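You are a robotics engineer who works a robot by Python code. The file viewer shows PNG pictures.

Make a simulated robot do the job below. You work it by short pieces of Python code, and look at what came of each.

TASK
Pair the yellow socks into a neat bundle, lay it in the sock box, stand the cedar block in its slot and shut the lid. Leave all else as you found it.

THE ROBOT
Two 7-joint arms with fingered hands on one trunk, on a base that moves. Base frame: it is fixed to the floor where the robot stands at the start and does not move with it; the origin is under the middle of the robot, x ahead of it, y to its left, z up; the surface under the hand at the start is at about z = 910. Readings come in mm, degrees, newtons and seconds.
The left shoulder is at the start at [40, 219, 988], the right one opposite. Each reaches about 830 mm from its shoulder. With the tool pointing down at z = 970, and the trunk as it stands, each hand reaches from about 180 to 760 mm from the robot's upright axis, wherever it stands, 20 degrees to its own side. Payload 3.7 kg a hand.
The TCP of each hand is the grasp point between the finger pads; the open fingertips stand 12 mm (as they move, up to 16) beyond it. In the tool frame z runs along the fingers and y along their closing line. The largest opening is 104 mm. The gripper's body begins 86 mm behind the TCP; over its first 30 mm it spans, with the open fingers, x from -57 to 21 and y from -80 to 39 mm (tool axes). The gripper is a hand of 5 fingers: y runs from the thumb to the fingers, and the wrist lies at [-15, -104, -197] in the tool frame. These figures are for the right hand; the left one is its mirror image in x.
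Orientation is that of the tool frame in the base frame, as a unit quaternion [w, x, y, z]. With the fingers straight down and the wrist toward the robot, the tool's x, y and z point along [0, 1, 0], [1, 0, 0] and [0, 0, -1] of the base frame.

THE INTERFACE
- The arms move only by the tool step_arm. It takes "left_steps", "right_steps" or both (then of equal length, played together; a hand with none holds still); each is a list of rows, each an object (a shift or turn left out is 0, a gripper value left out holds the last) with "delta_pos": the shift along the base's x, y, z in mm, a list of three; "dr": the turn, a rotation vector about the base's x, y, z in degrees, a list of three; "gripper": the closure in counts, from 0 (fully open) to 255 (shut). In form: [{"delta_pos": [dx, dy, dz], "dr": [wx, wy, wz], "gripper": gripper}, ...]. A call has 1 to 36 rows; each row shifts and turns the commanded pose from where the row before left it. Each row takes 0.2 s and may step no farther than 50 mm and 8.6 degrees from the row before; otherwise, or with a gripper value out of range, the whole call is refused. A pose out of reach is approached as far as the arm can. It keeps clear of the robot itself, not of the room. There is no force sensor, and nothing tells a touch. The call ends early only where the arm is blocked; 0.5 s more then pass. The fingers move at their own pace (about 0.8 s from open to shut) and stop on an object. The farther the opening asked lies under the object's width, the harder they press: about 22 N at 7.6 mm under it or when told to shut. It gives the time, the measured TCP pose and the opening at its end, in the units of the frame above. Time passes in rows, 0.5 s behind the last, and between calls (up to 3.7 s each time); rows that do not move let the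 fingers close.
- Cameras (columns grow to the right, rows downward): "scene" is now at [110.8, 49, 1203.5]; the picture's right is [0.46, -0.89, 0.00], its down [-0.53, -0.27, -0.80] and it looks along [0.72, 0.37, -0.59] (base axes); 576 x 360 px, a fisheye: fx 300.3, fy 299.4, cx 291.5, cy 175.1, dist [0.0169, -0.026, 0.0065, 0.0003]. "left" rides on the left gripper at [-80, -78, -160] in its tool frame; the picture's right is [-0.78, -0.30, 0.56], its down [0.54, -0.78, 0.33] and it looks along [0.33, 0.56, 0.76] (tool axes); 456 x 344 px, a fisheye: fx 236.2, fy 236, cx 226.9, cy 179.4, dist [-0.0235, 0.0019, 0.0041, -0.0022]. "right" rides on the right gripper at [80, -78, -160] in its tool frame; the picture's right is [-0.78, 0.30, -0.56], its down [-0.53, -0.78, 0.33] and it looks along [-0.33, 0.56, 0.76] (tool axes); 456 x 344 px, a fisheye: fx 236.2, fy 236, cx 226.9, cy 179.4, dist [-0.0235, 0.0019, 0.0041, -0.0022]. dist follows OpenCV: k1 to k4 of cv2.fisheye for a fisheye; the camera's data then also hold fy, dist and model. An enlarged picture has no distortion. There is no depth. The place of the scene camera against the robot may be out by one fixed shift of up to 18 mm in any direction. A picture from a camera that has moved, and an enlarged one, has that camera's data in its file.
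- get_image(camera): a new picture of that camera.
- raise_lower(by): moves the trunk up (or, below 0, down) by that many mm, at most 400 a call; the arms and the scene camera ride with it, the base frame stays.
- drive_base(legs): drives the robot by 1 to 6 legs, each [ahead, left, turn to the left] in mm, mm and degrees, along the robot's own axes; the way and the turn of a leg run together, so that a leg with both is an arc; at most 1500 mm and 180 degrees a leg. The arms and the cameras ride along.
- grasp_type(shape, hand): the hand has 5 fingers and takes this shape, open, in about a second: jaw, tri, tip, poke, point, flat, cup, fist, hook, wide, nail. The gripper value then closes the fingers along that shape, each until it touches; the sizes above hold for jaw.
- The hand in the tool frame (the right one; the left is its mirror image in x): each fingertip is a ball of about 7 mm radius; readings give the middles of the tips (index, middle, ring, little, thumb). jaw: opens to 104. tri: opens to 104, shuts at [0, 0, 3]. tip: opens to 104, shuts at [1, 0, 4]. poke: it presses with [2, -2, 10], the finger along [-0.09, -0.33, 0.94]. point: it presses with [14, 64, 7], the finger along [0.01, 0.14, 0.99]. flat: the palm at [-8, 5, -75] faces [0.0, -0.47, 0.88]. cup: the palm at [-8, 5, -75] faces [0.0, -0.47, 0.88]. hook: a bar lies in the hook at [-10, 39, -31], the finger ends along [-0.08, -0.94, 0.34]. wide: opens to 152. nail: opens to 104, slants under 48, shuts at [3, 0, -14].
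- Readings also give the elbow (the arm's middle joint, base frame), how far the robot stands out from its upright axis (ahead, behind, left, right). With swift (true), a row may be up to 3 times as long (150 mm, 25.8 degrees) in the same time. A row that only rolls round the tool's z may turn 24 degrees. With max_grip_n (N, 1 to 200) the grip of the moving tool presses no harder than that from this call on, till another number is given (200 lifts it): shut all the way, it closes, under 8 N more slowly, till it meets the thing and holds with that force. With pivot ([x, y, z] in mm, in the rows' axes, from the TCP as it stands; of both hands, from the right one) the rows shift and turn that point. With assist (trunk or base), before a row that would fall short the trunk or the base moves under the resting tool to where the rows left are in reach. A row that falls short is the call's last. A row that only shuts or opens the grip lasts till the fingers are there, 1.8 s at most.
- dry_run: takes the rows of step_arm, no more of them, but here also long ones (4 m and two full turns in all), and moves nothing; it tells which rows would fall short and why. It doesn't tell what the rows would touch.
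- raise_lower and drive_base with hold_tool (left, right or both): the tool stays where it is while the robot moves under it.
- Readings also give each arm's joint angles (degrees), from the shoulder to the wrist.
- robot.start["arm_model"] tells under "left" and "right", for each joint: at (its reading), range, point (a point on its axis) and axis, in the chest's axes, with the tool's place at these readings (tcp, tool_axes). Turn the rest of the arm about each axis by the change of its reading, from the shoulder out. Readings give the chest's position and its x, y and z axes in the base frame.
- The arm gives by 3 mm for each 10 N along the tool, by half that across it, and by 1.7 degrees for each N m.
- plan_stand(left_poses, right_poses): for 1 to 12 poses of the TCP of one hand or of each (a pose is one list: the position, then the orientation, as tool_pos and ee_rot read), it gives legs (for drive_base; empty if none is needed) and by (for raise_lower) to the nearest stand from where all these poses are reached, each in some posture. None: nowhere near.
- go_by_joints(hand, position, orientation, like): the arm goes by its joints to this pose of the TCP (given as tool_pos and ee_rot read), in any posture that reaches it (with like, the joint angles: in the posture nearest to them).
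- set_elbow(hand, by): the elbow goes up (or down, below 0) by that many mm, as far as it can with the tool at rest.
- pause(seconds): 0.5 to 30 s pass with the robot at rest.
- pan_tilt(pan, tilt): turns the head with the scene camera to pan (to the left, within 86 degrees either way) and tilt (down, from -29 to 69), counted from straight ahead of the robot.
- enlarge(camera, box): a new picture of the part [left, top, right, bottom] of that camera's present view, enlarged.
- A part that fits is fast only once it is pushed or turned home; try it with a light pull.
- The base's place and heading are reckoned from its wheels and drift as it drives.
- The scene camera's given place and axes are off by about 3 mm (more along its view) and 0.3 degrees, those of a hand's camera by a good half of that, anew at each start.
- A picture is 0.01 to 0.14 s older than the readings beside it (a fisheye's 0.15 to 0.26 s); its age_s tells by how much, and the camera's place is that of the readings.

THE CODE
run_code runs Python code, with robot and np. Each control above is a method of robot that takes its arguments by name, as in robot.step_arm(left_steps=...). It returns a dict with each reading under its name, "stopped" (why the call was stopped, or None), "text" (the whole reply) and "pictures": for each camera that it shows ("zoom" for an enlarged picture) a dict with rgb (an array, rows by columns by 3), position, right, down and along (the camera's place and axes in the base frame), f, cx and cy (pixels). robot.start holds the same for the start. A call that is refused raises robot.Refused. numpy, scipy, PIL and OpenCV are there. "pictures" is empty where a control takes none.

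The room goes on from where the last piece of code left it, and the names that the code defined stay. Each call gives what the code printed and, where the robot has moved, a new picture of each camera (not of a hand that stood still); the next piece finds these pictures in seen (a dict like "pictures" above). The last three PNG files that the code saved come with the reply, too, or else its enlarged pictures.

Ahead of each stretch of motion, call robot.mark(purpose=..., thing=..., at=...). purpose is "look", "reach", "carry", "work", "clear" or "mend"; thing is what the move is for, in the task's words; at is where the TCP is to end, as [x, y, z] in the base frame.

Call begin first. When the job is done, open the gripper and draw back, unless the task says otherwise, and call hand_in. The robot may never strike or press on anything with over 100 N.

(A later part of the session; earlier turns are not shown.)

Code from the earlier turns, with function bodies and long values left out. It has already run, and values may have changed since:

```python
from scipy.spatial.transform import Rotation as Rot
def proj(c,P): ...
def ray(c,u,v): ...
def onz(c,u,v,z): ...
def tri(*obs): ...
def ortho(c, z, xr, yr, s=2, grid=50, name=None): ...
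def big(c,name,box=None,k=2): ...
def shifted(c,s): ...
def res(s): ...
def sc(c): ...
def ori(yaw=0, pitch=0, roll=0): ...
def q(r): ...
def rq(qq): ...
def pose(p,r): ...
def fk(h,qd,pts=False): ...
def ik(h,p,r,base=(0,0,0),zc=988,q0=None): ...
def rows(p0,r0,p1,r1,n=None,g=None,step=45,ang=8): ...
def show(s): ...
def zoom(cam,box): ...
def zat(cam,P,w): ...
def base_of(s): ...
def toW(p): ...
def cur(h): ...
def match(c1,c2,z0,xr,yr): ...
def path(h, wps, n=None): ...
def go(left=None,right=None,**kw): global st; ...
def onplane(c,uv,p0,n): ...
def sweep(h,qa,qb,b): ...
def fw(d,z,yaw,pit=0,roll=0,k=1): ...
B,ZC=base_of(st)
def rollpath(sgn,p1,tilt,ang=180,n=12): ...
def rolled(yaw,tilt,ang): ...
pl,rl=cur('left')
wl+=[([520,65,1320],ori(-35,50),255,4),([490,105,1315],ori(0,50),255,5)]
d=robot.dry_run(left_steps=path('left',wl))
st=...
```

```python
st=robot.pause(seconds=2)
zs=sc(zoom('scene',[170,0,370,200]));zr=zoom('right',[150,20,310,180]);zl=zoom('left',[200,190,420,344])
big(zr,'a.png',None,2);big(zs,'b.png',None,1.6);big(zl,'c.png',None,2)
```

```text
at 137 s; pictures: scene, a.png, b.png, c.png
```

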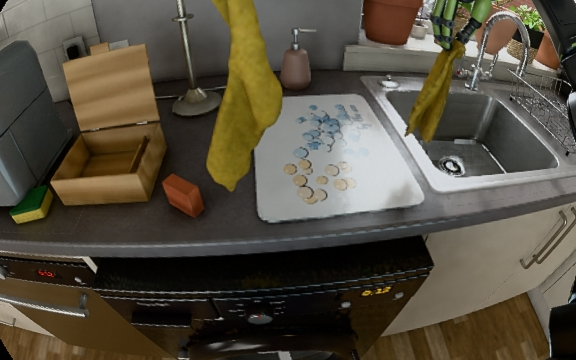

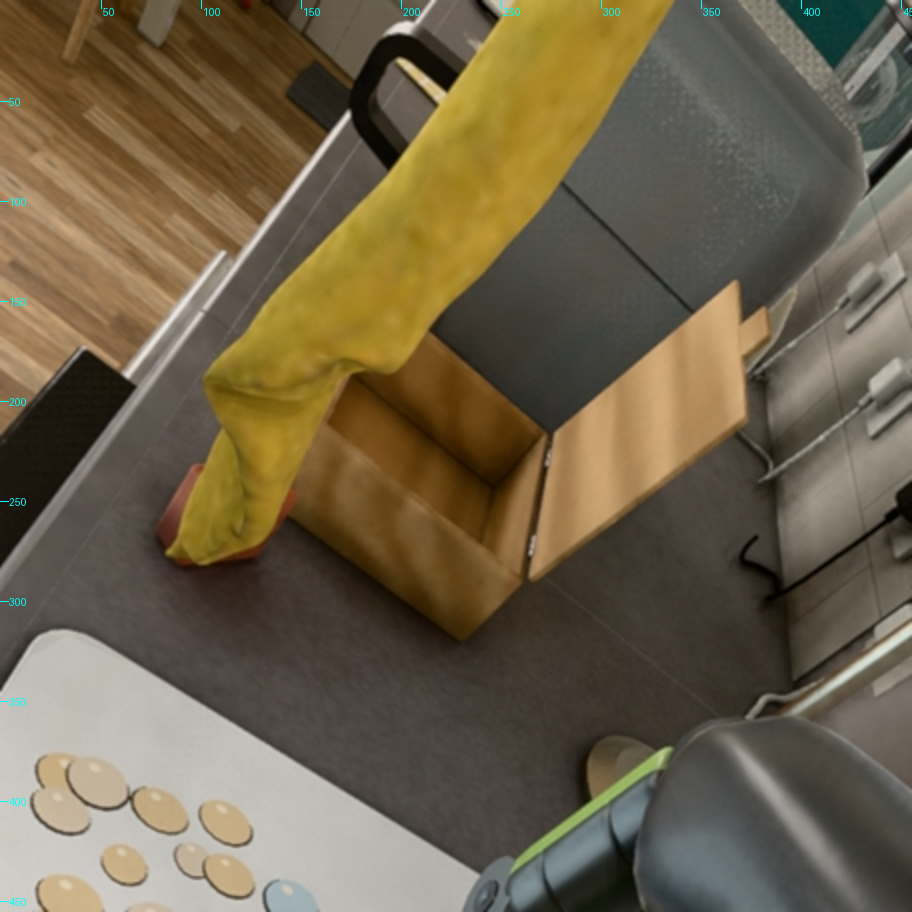

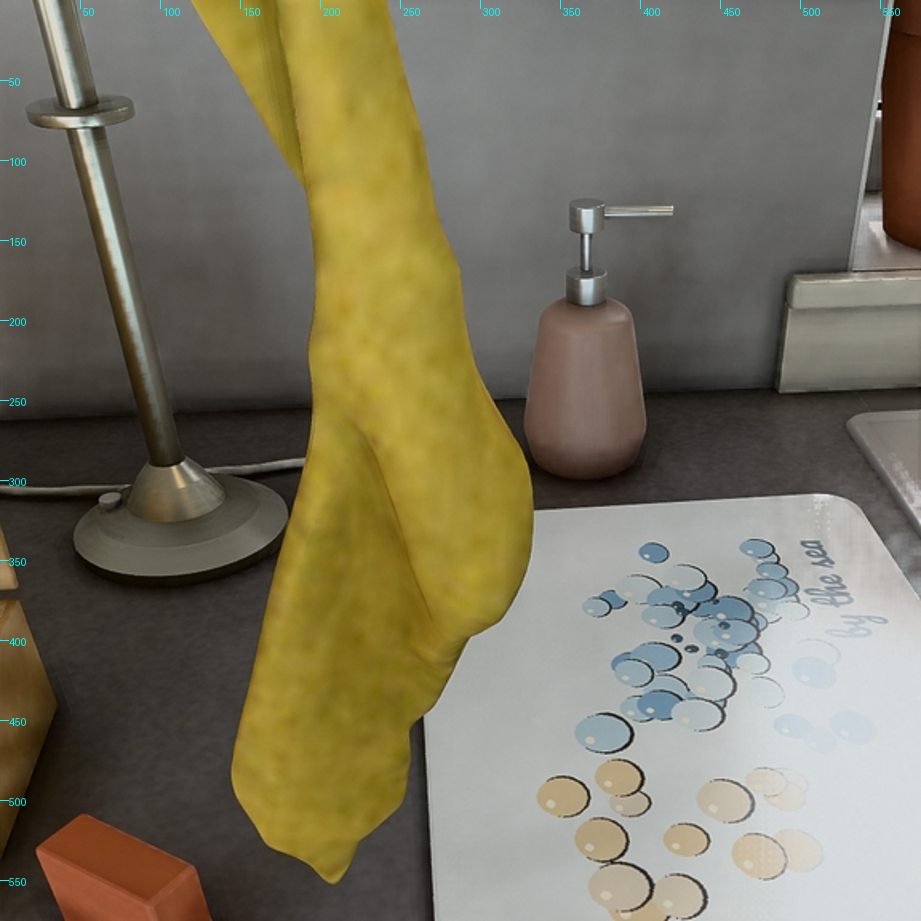

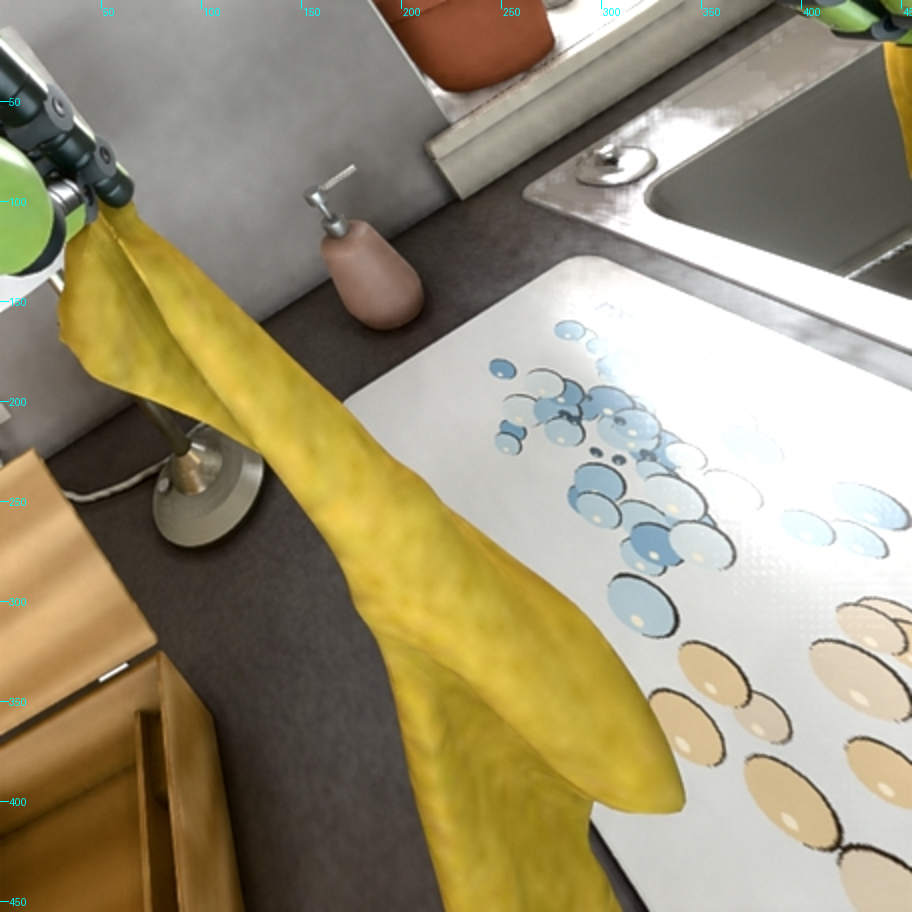

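```python
wl=[([545,10,1318],ori(-38,50),255,6),([590,-80,1318],ori(-70,50),255,6)]
d=robot.dry_run(left_steps=path('left',wl));print(d['text'])
if 'every row' in d['text']:
    robot.mark(purpose='mend',thing='dropped yellow sock (bring its toe over the laying place)',at=[590,-80,1318])
    go(left=wl)
    st=robot.pause(seconds=1.0)
    zs=sc(zoom('scene',[280,0,470,190]));zr=zoom('right',[130,0,370,240]);zl=zoom('left',[215,190,400,344])
    big(zr,'a.png',None,2);big(zs,'b.png',None,1.6);big(zl,'c.png',None,2)
```

```text
every row is in reach
left fingertips at the last pose, as now bent (base frame): [[583.0, -83.0, 1314.0], [603.0, -86.0, 1318.0], [615.0, -71.0, 1318.0], [626.0, -58.0, 1326.0], [593.0, -81.0, 1319.0]]
stopped None t 139.5
left [588.7, -80.1, 1319.4] yaw,-pitch,roll [-69.9 -50.    0.3] w 0.0 [110.1, 0.0, -58.9, 46.4, 130.7, -50.3, -36.4]
at 141 s; pictures: scene, left, a.png, b.png, c.png
```

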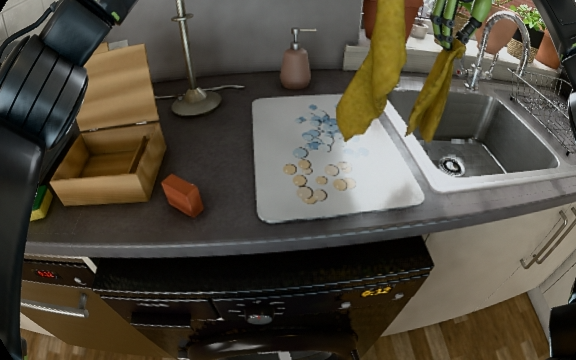

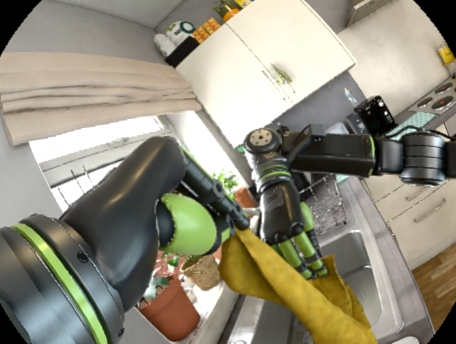

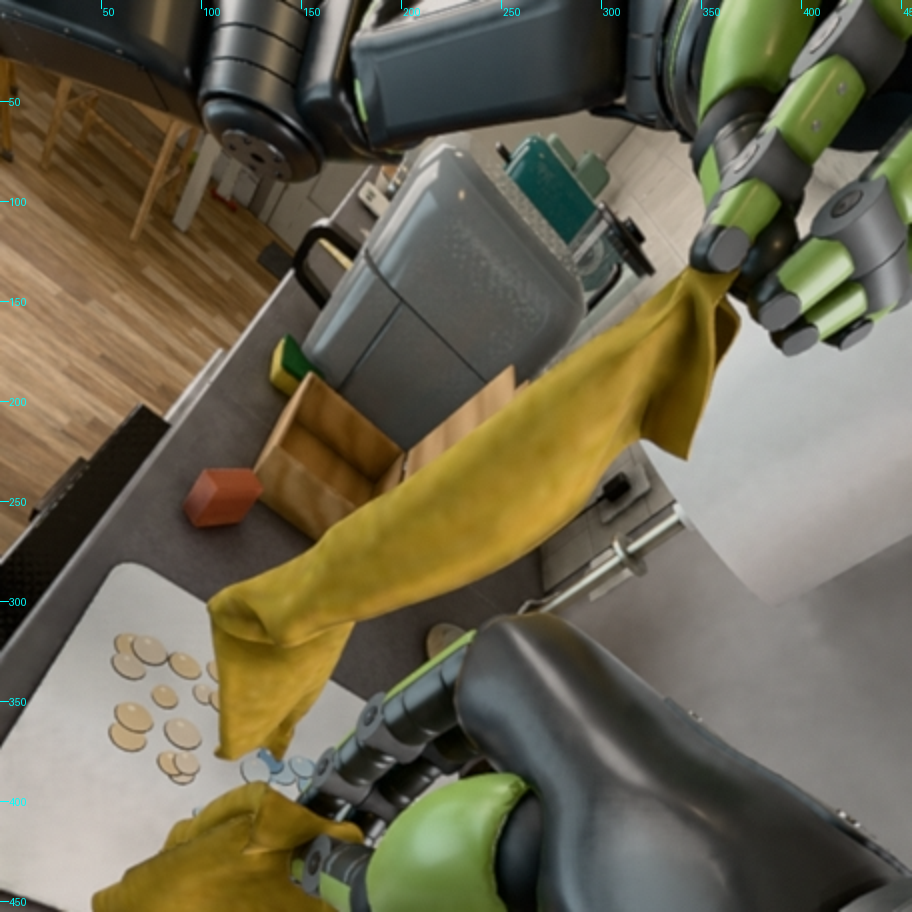

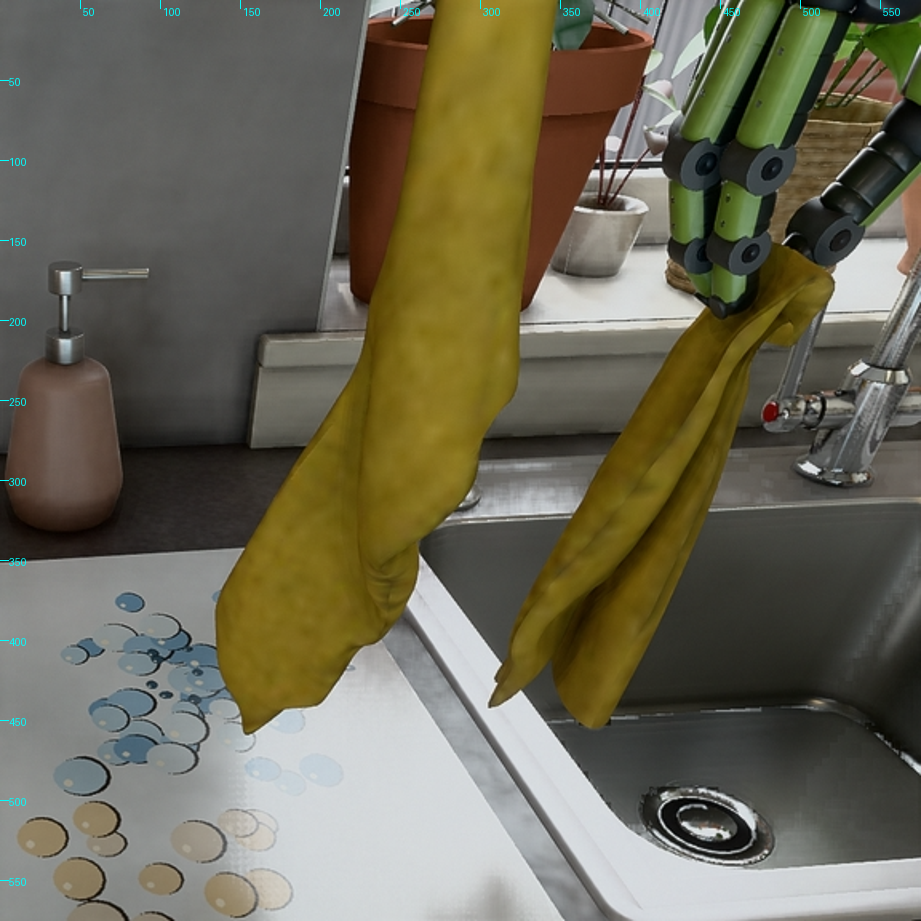

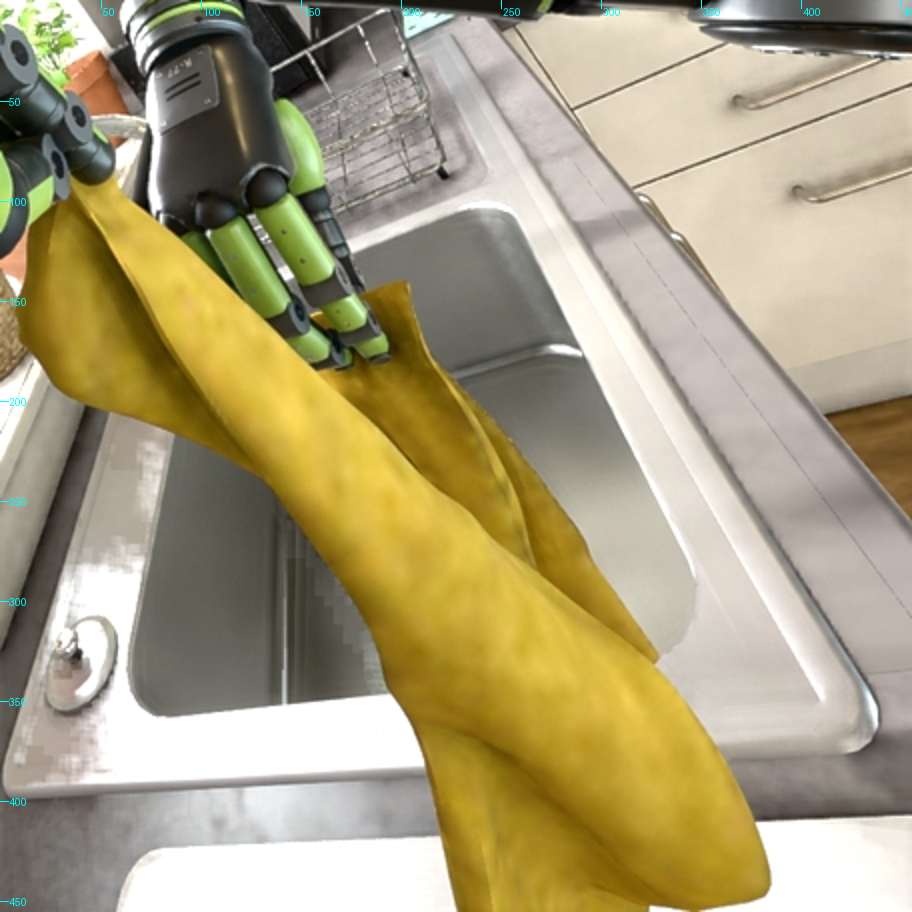

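```python
print(tri((zs,155,458),(zr,109,377)),tri((zs,200,440),(zr,143,378)),'heel',tri((zs,232,352),(zr,104,303)))
wl=[([612,-100,1305],ori(-70,50),255,1),([608,-92,1270],ori(-70,50),255,1),([585,-45,1225],ori(-70,46),255,2),([558,15,1165],ori(-70,40),255,2),([540,70,1115],ori(-68,32),255,2),([555,120,1085],ori(-62,25),255,2)]
d=robot.dry_run(left_steps=path('left',wl));print(d['text'])
if 'every row' in d['text']:
    robot.mark(purpose='mend',thing='dropped yellow sock (lay its foot flat)',at=[555,120,1085])
    go(left=wl)
    zs=sc(zoom('scene',[210,40,420,230]));zr=zoom('right',[90,90,270,270])
    big(zr,'a.png',None,2);big(zs,'b.png',None,1.6);ortho(zr,922,(430,700),(-170,200),2.6,grid=20,name='c.png')
```

```text
(array([604.2, -42.3, 954.8]), [5.8, 5.8]) (array([623.8, -57.9, 985.6]), [20.2, 20.2]) heel (array([ 537.1,  -69.8, 1081.6]), [2.9, 2.9])
every row is in reach
left fingertips at the last pose, as now bent (base frame): [[547.0, 119.0, 1081.0], [567.0, 117.0, 1080.0], [578.0, 133.0, 1084.0], [589.0, 143.0, 1095.0], [559.0, 120.0, 1085.0]]
stopped None t 145.7
left [554.3, 123.7, 1083.9] yaw,-pitch,roll [-62.1 -25.1  -0.2] w 0.0 [98.3, 36.0, -76.2, 83.1, 125.3, -54.4, -32.9]
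at 146 s; pictures: scene, left, a.png, b.png, c.png
```

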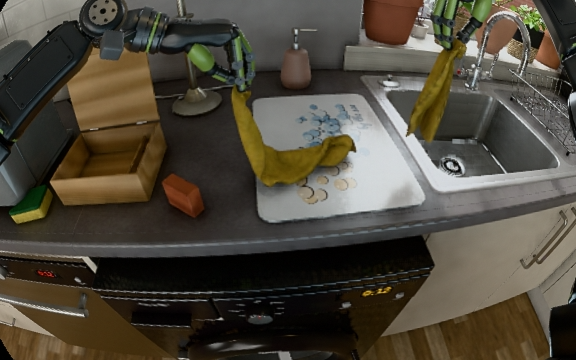

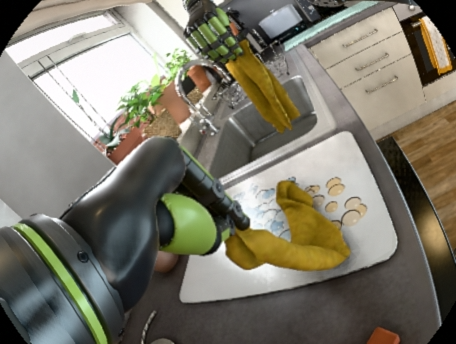

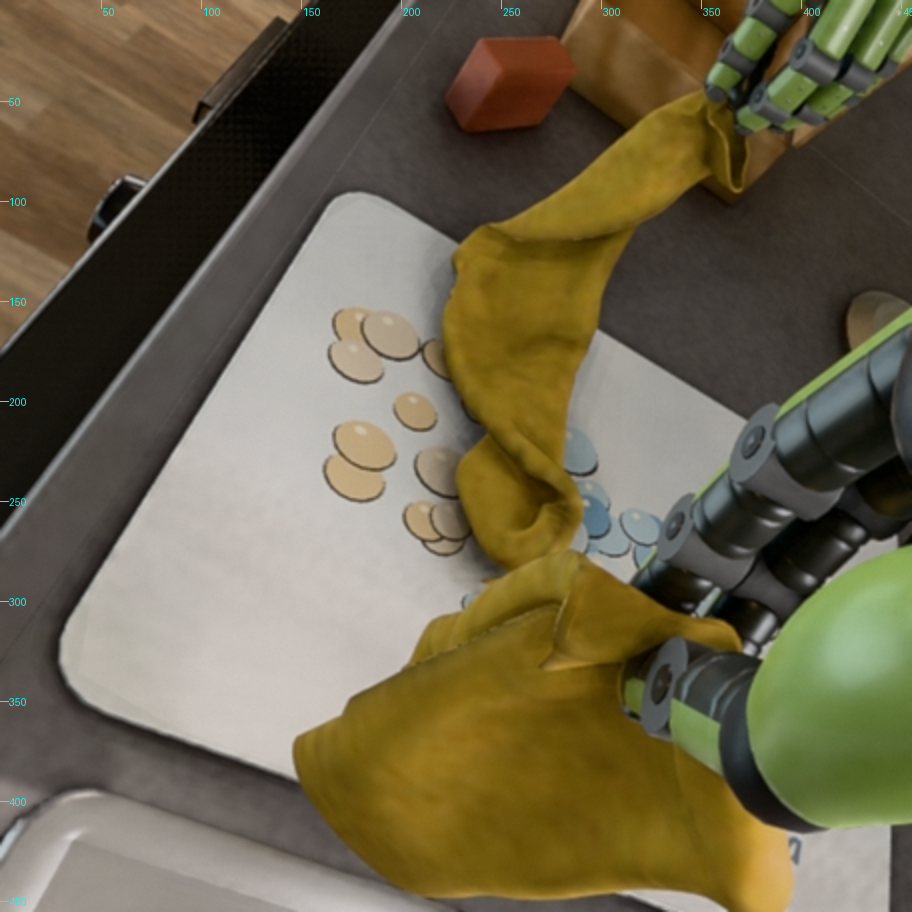

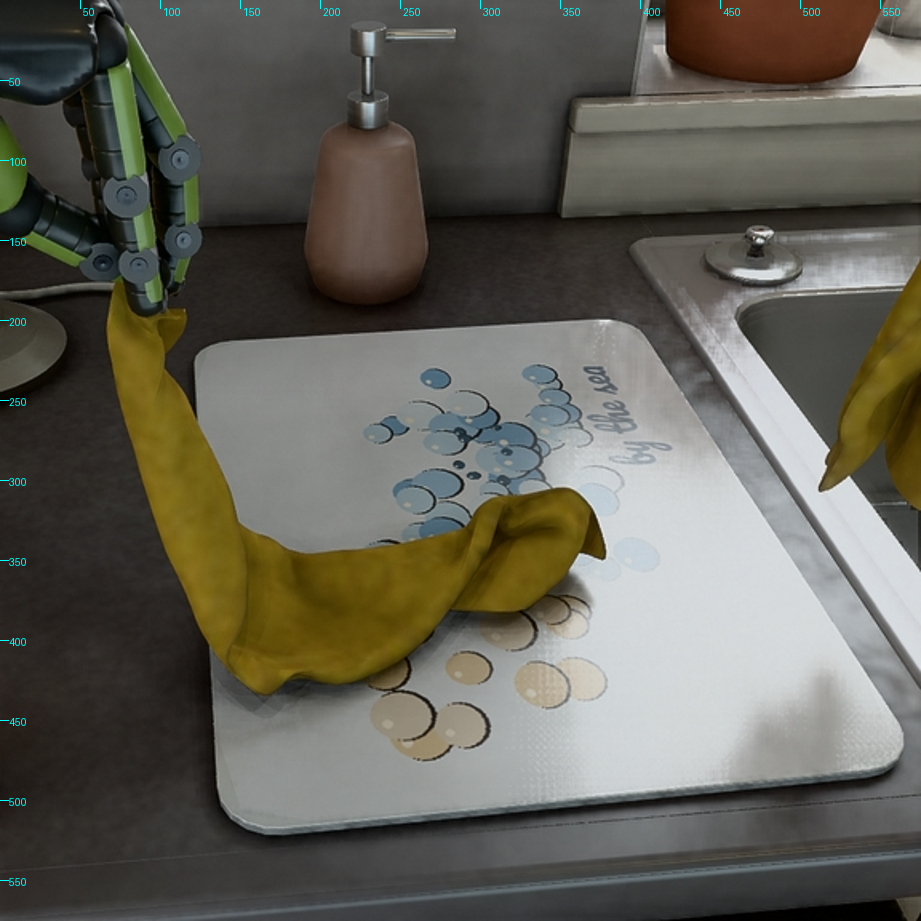

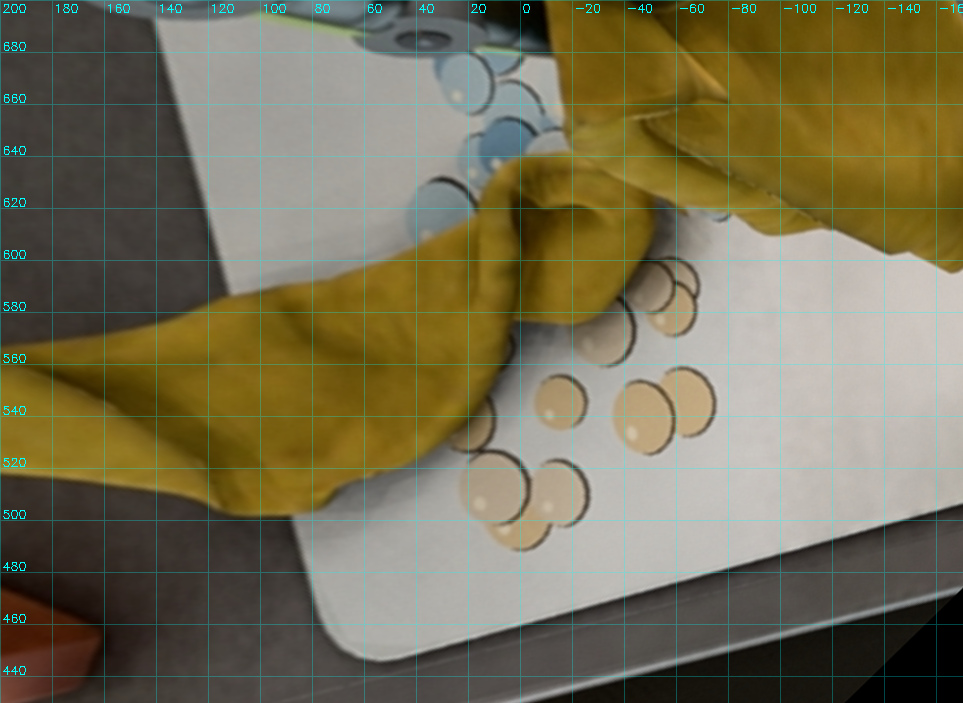

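```python
wl=[([565,20,1190],ori(-68,42),255,4),([595,-80,1285],ori(-70,56),255,4),([608,-160,1305],ori(-70,60),255,3)]
wr=[([600,-295,1130],ori(80,12),255,6),([600,-295,1130],ori(80,12),255,5)]
d=robot.dry_run(left_steps=path('left',wl),right_steps=path('right',wr));print(d['text'])
if 'every row' in d['text']:
    robot.mark(purpose='mend',thing='dropped yellow sock (untwist its toe)',at=[608,-160,1305])
    go(left=wl,right=wr)
    zs=sc(zoom('scene',[320,0,520,200]));zr=zoom('right',[90,0,330,240])
    big(zr,'a.png',None,2);big(zs,'b.png',None,1.6)
```

```text
every row is in reach
left fingertips at the last pose, as now bent (base frame): [[601.0, -166.0, 1301.0], [620.0, -169.0, 1307.0], [633.0, -154.0, 1305.0], [644.0, -140.0, 1312.0], [612.0, -163.0, 1307.0]]
right fingertips at the last pose, as now bent (base frame): [[595.0, -285.0, 1128.0], [611.0, -291.0, 1126.0], [626.0, -300.0, 1130.0], [642.0, -303.0, 1142.0], [597.0, -301.0, 1126.0]]
stopped None t 149.0
left [607.6, -164.3, 1305.0] yaw,-pitch,roll [-69.8 -59.7  -0.3] w 0.0 [107.6, -8.8, -64.6, 42.7, 144.9, -35.6, -50.0]
right [598.3, -293.4, 1130.0] yaw,-pitch,roll [ 80.2 -11.8   0.2] w 0.0 [104.5, 63.2, -62.9, 62.3, 121.7, -102.0, -48.8]
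at 149 s; pictures: scene, right, left, a.png, b.png
```

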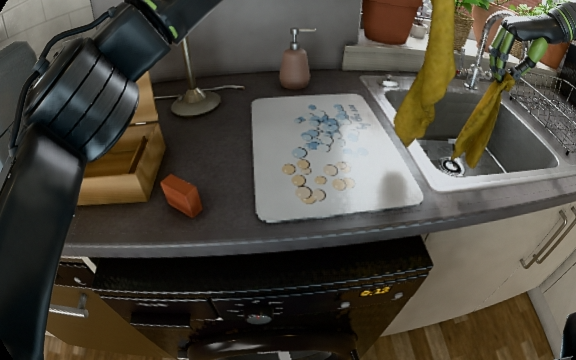

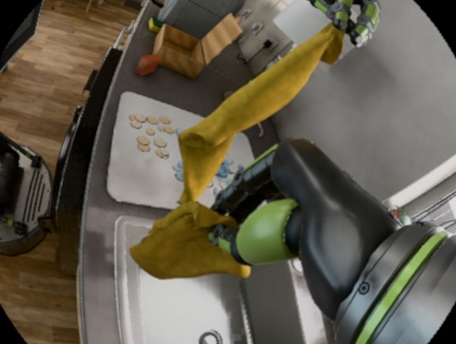

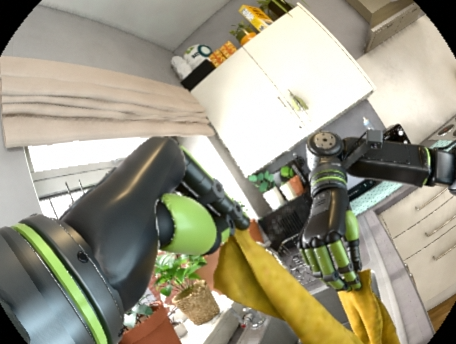

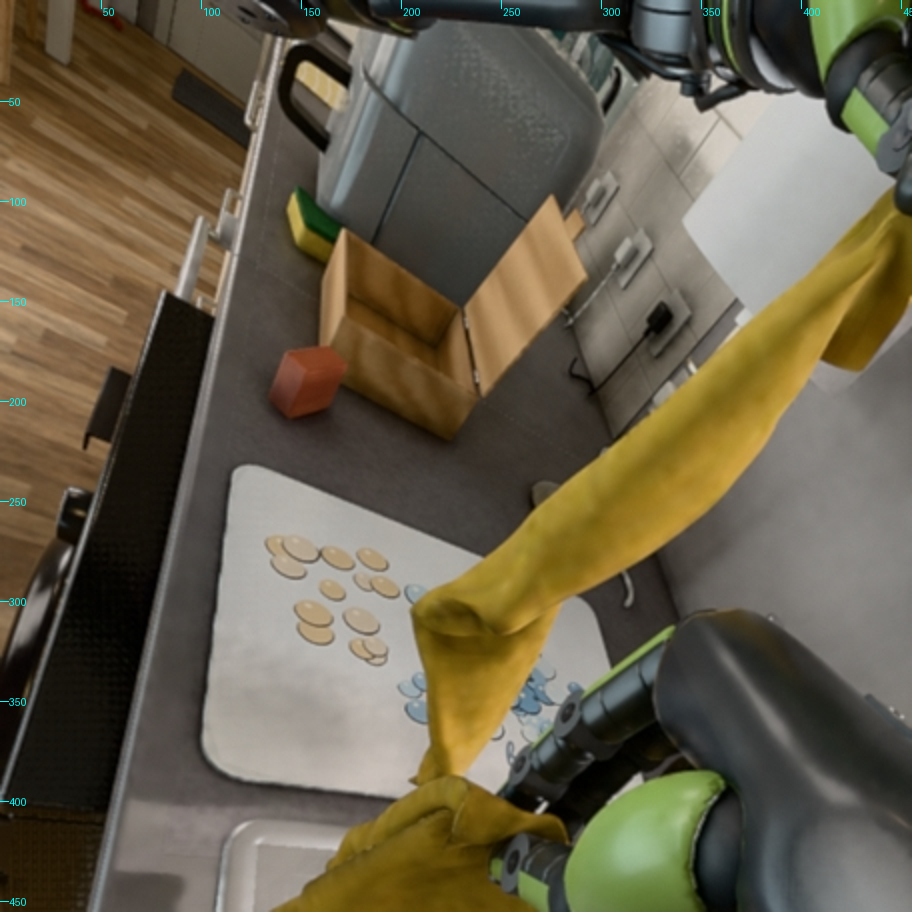

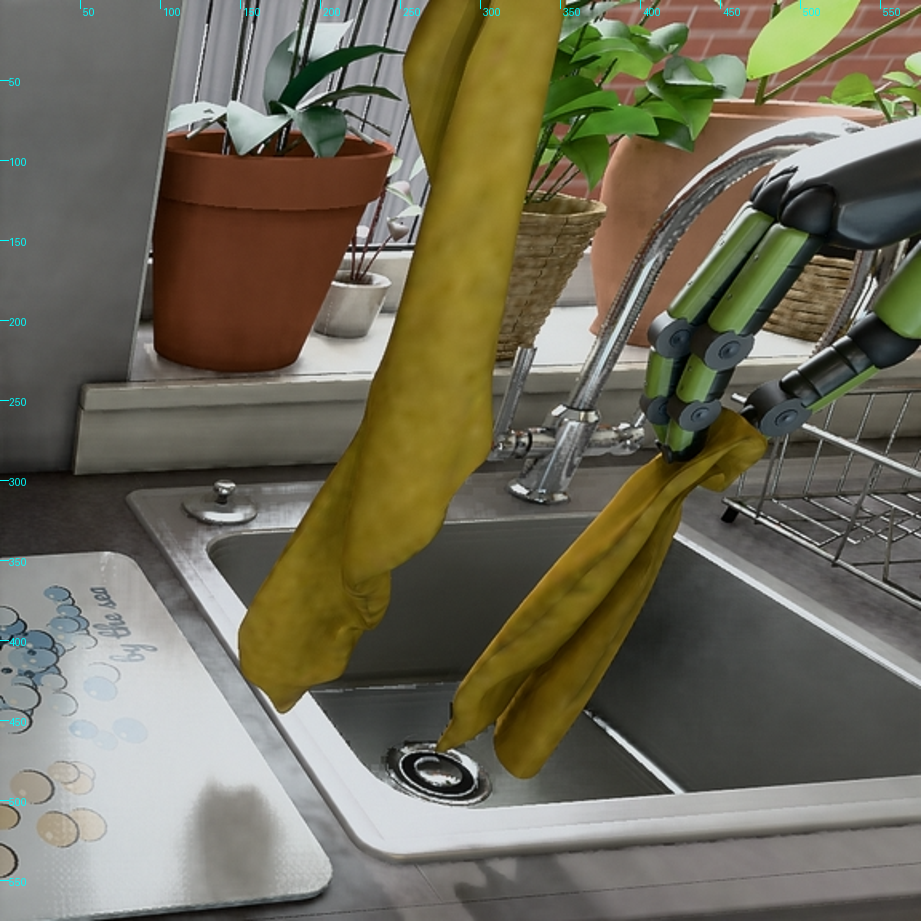

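```python
tip,e_=tri((zs,178,445),(zr,206.5,390));print(tip,e_)
dz=float(np.clip(tip[2]-920,10,50));z0=1305-dz;print(z0)
wl=[([606,-162,z0+4],ori(-70,60),255,1),([588,-156,z0-6],ori(-70,60),255,1),([568,-148,z0-16],ori(-70,59),255,1),([550,-128,z0-32],ori(-70,57),255,1),([540,-100,z0-52],ori(-70,54),255,1),([532,-62,z0-80],ori(-70,50),255,1)]
d=robot.dry_run(left_steps=path('left',wl));print(d['text'])
if 'every row' in d['text']:
    robot.mark(purpose='mend',thing='dropped yellow sock (lay its foot flat)',at=[532,-62,round(z0-80)])
    go(left=wl)
    zs=sc(zoom('scene',[300,60,460,220]));zr=zoom('right',[100,70,260,230])
    big(zr,'a.png',None,2);big(zs,'b.png',None,1.6)
```

```text
[ 630.1 -168.4  946.5] [0.1, 0.1]
1278.5
every row is in reach
left fingertips at the last pose, as now bent (base frame): [[525.0, -63.0, 1194.0], [545.0, -67.0, 1199.0], [558.0, -52.0, 1199.0], [569.0, -39.0, 1207.0], [537.0, -61.0, 1200.0]]
stopped None t 154.4
left [532.1, -61.6, 1195.7] yaw,-pitch,roll [-70.3 -50.6   0.4] w 0.0 [101.5, 21.1, -75.4, 86.7, 137.8, -26.5, -35.6]
at 154 s; pictures: scene, left, a.png, b.png
```

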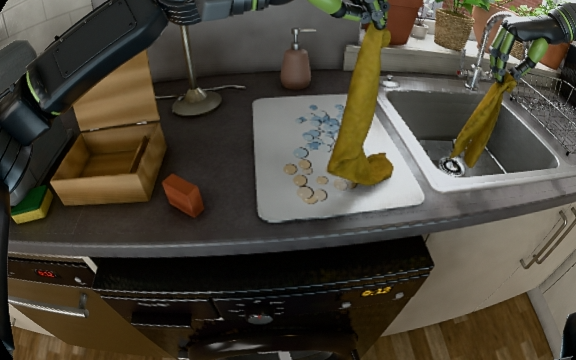

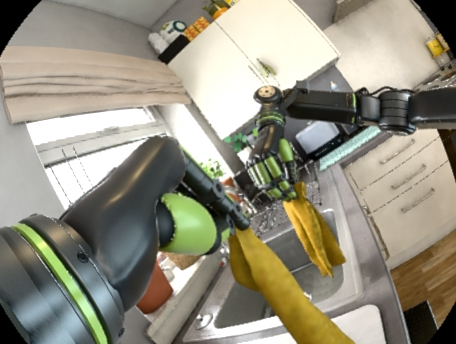

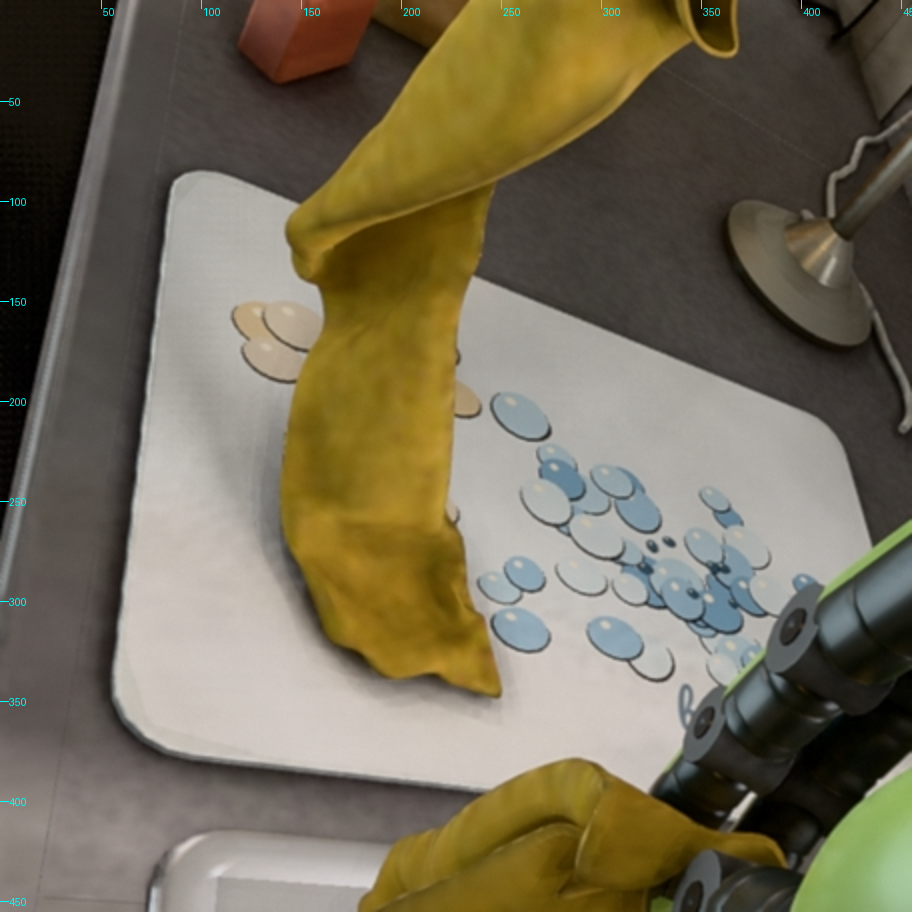

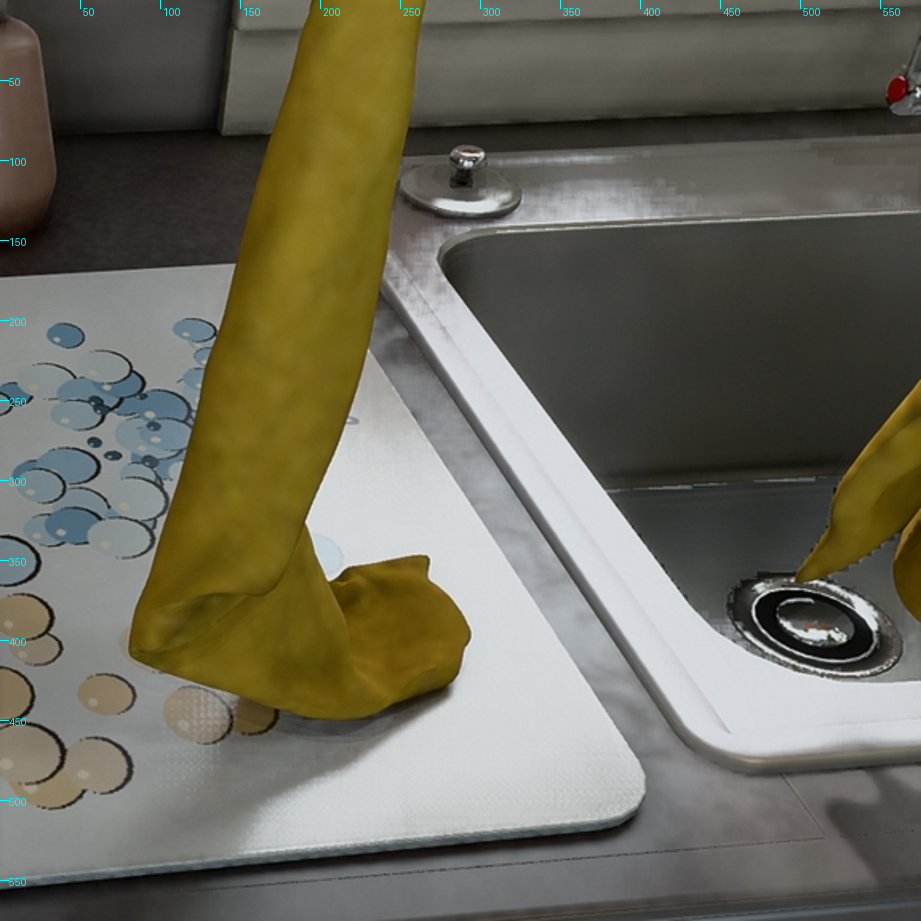

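```python
wl=[([530,0,1150],ori(-68,44),255,2),([535,60,1108],ori(-64,36),255,2),([560,120,1070],ori(-58,28),255,2),([590,165,1035],ori(-52,20),255,2)]
wr=[([600,-200,1135],ori(105,8),255,8)]
d=robot.dry_run(left_steps=path('left',wl),right_steps=path('right',wr));print(d['text'])
if 'every row' in d['text']:
    robot.mark(purpose='mend',thing='dropped yellow sock (lay it open)',at=[590,165,1035])
    go(left=wl,right=wr)
    zs=sc(zoom('scene',[200,50,480,240]));zr=zoom('right',[80,90,280,290]);zl=zoom('left',[215,90,420,300])
    big(zs,'a.png',None,1.6);ortho(zr,922,(430,700),(-170,200),2.6,grid=20,name='b.png');ortho(zl,922,(430,700),(-170,200),2.6,grid=20,name='c.png')
```

```text
every row is in reach
left fingertips at the last pose, as now bent (base frame): [[583.0, 164.0, 1035.0], [603.0, 165.0, 1033.0], [611.0, 182.0, 1038.0], [621.0, 194.0, 1050.0], [594.0, 167.0, 1039.0]]
right fingertips at the last pose, as now bent (base frame): [[593.0, -195.0, 1132.0], [610.0, -193.0, 1131.0], [627.0, -194.0, 1135.0], [642.0, -190.0, 1147.0], [603.0, -208.0, 1131.0]]
stopped None t 158.6
left [589.0, 164.6, 1038.6] yaw,-pitch,roll [-52.2 -19.7  -0.1] w 0.0 [104.4, 37.0, -92.2, 80.4, 126.8, -46.8, -31.8]
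right [601.6, -200.6, 1134.0] yaw,-pitch,roll [ 1.046e+02 -8.300e+00 -1.000e-01] w 0.0 [106.2, 45.8, -65.4, 51.3, 124.8, -111.8, -61.9]
at 159 s; pictures: scene, right, left, a.png, b.png, c.png
```

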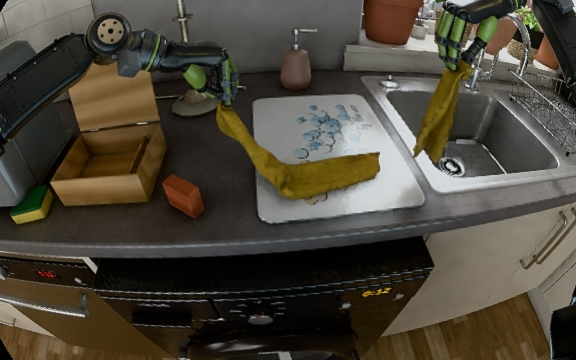

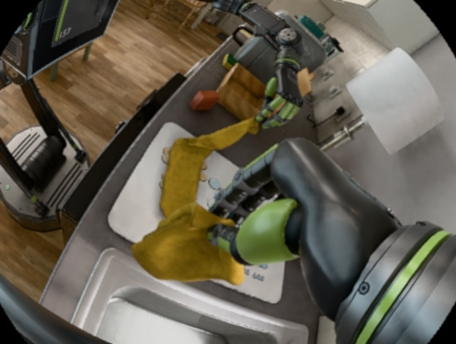

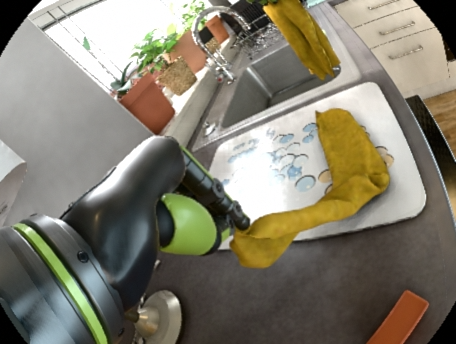

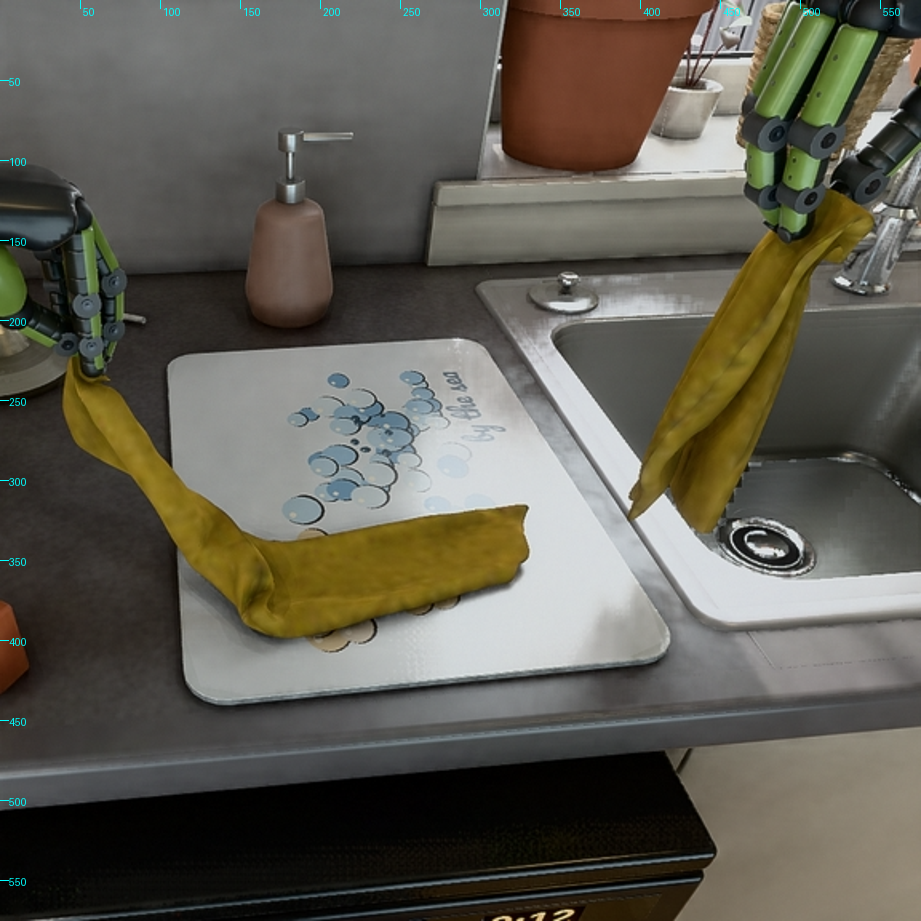

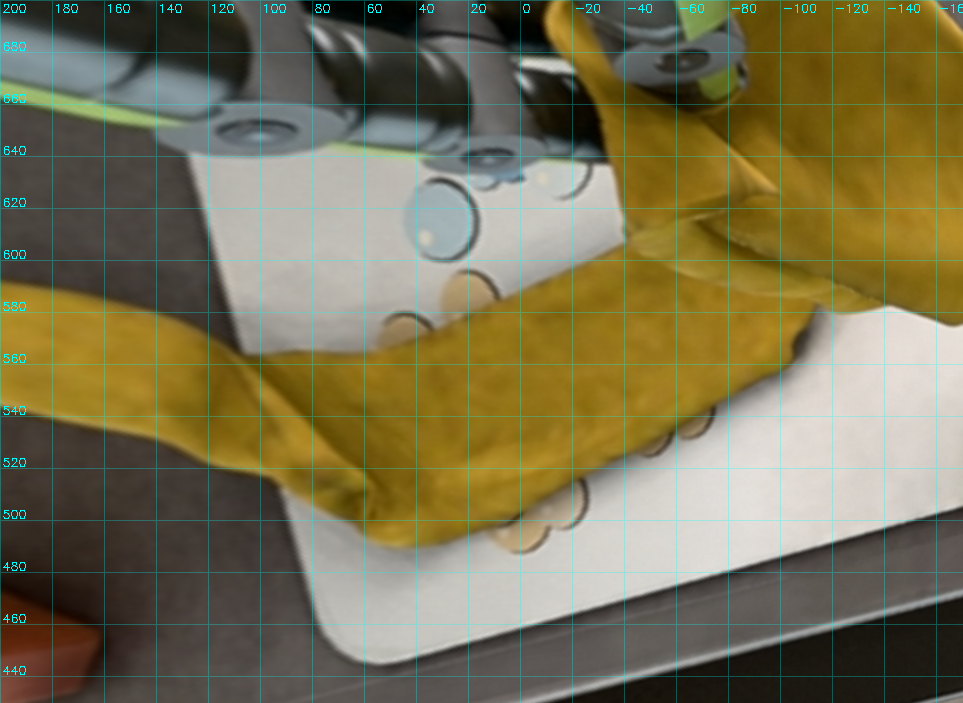

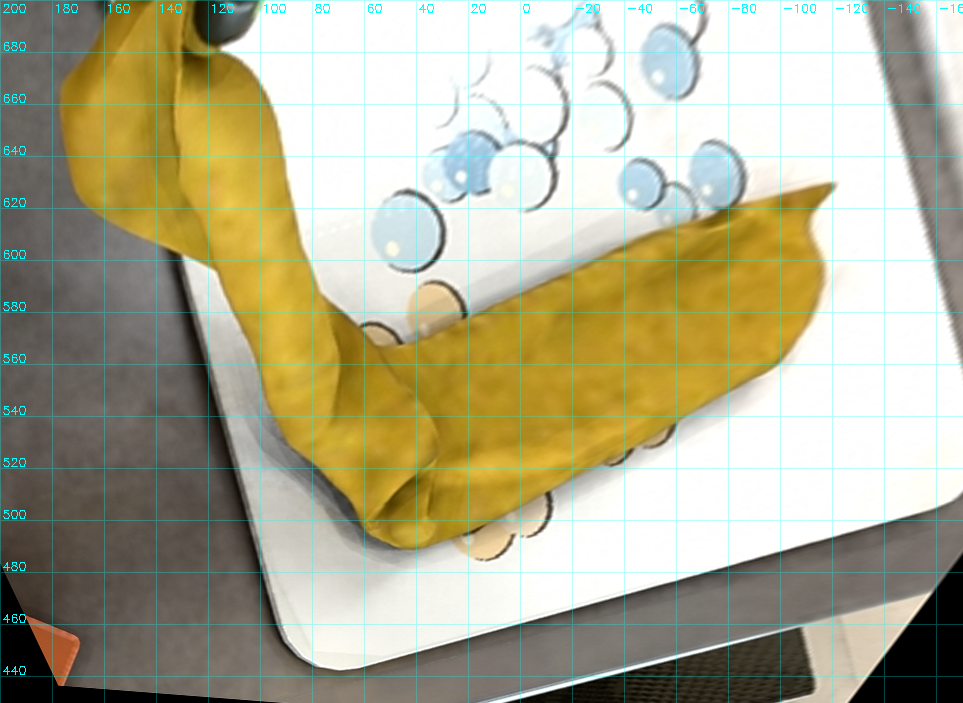

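```python
wr=[([612,-196,1108],ori(112,8),255,1),([606,-174,1092],ori(113,8),255,1),([595,-146,1080],ori(113,8),255,1),([583,-112,1062],ori(113,7),255,1),([567,-70,1032],ori(113,5),255,2),([550,-25,992],ori(113,2),255,2),([536,15,960],ori(113,-4),255,2),([529,34,944],ori(113,-8),255,1)]
d=robot.dry_run(right_steps=path('right',wr));print(d['text'])
if 'every row' in d['text']:
    robot.mark(purpose='mend',thing='folded yellow sock (lay it in the other)',at=[529,34,944])
    go(right=wr)
    zs=sc(zoom('scene',[220,80,420,230]));zl=zoom('left',[270,80,420,250])
    big(zs,'a.png',None,1.6);big(zl,'b.png',None,2);ortho(zl,928,(430,700),(-170,200),2.6,grid=20,name='c.png')
```

```text
every row is in reach
right fingertips at the last pose, as now bent (base frame): [[520.0, 38.0, 940.0], [537.0, 42.0, 939.0], [553.0, 44.0, 945.0], [566.0, 54.0, 957.0], [530.0, 26.0, 943.0]]
stopped None t 163.2
right [529.1, 33.1, 943.3] yaw,-pitch,roll [113.3   8.1   0. ] w 0.0 [92.0, 29.6, -78.6, 84.2, 110.3, -81.2, -43.3]
at 163 s; pictures: scene, right, a.png, b.png, c.png
```

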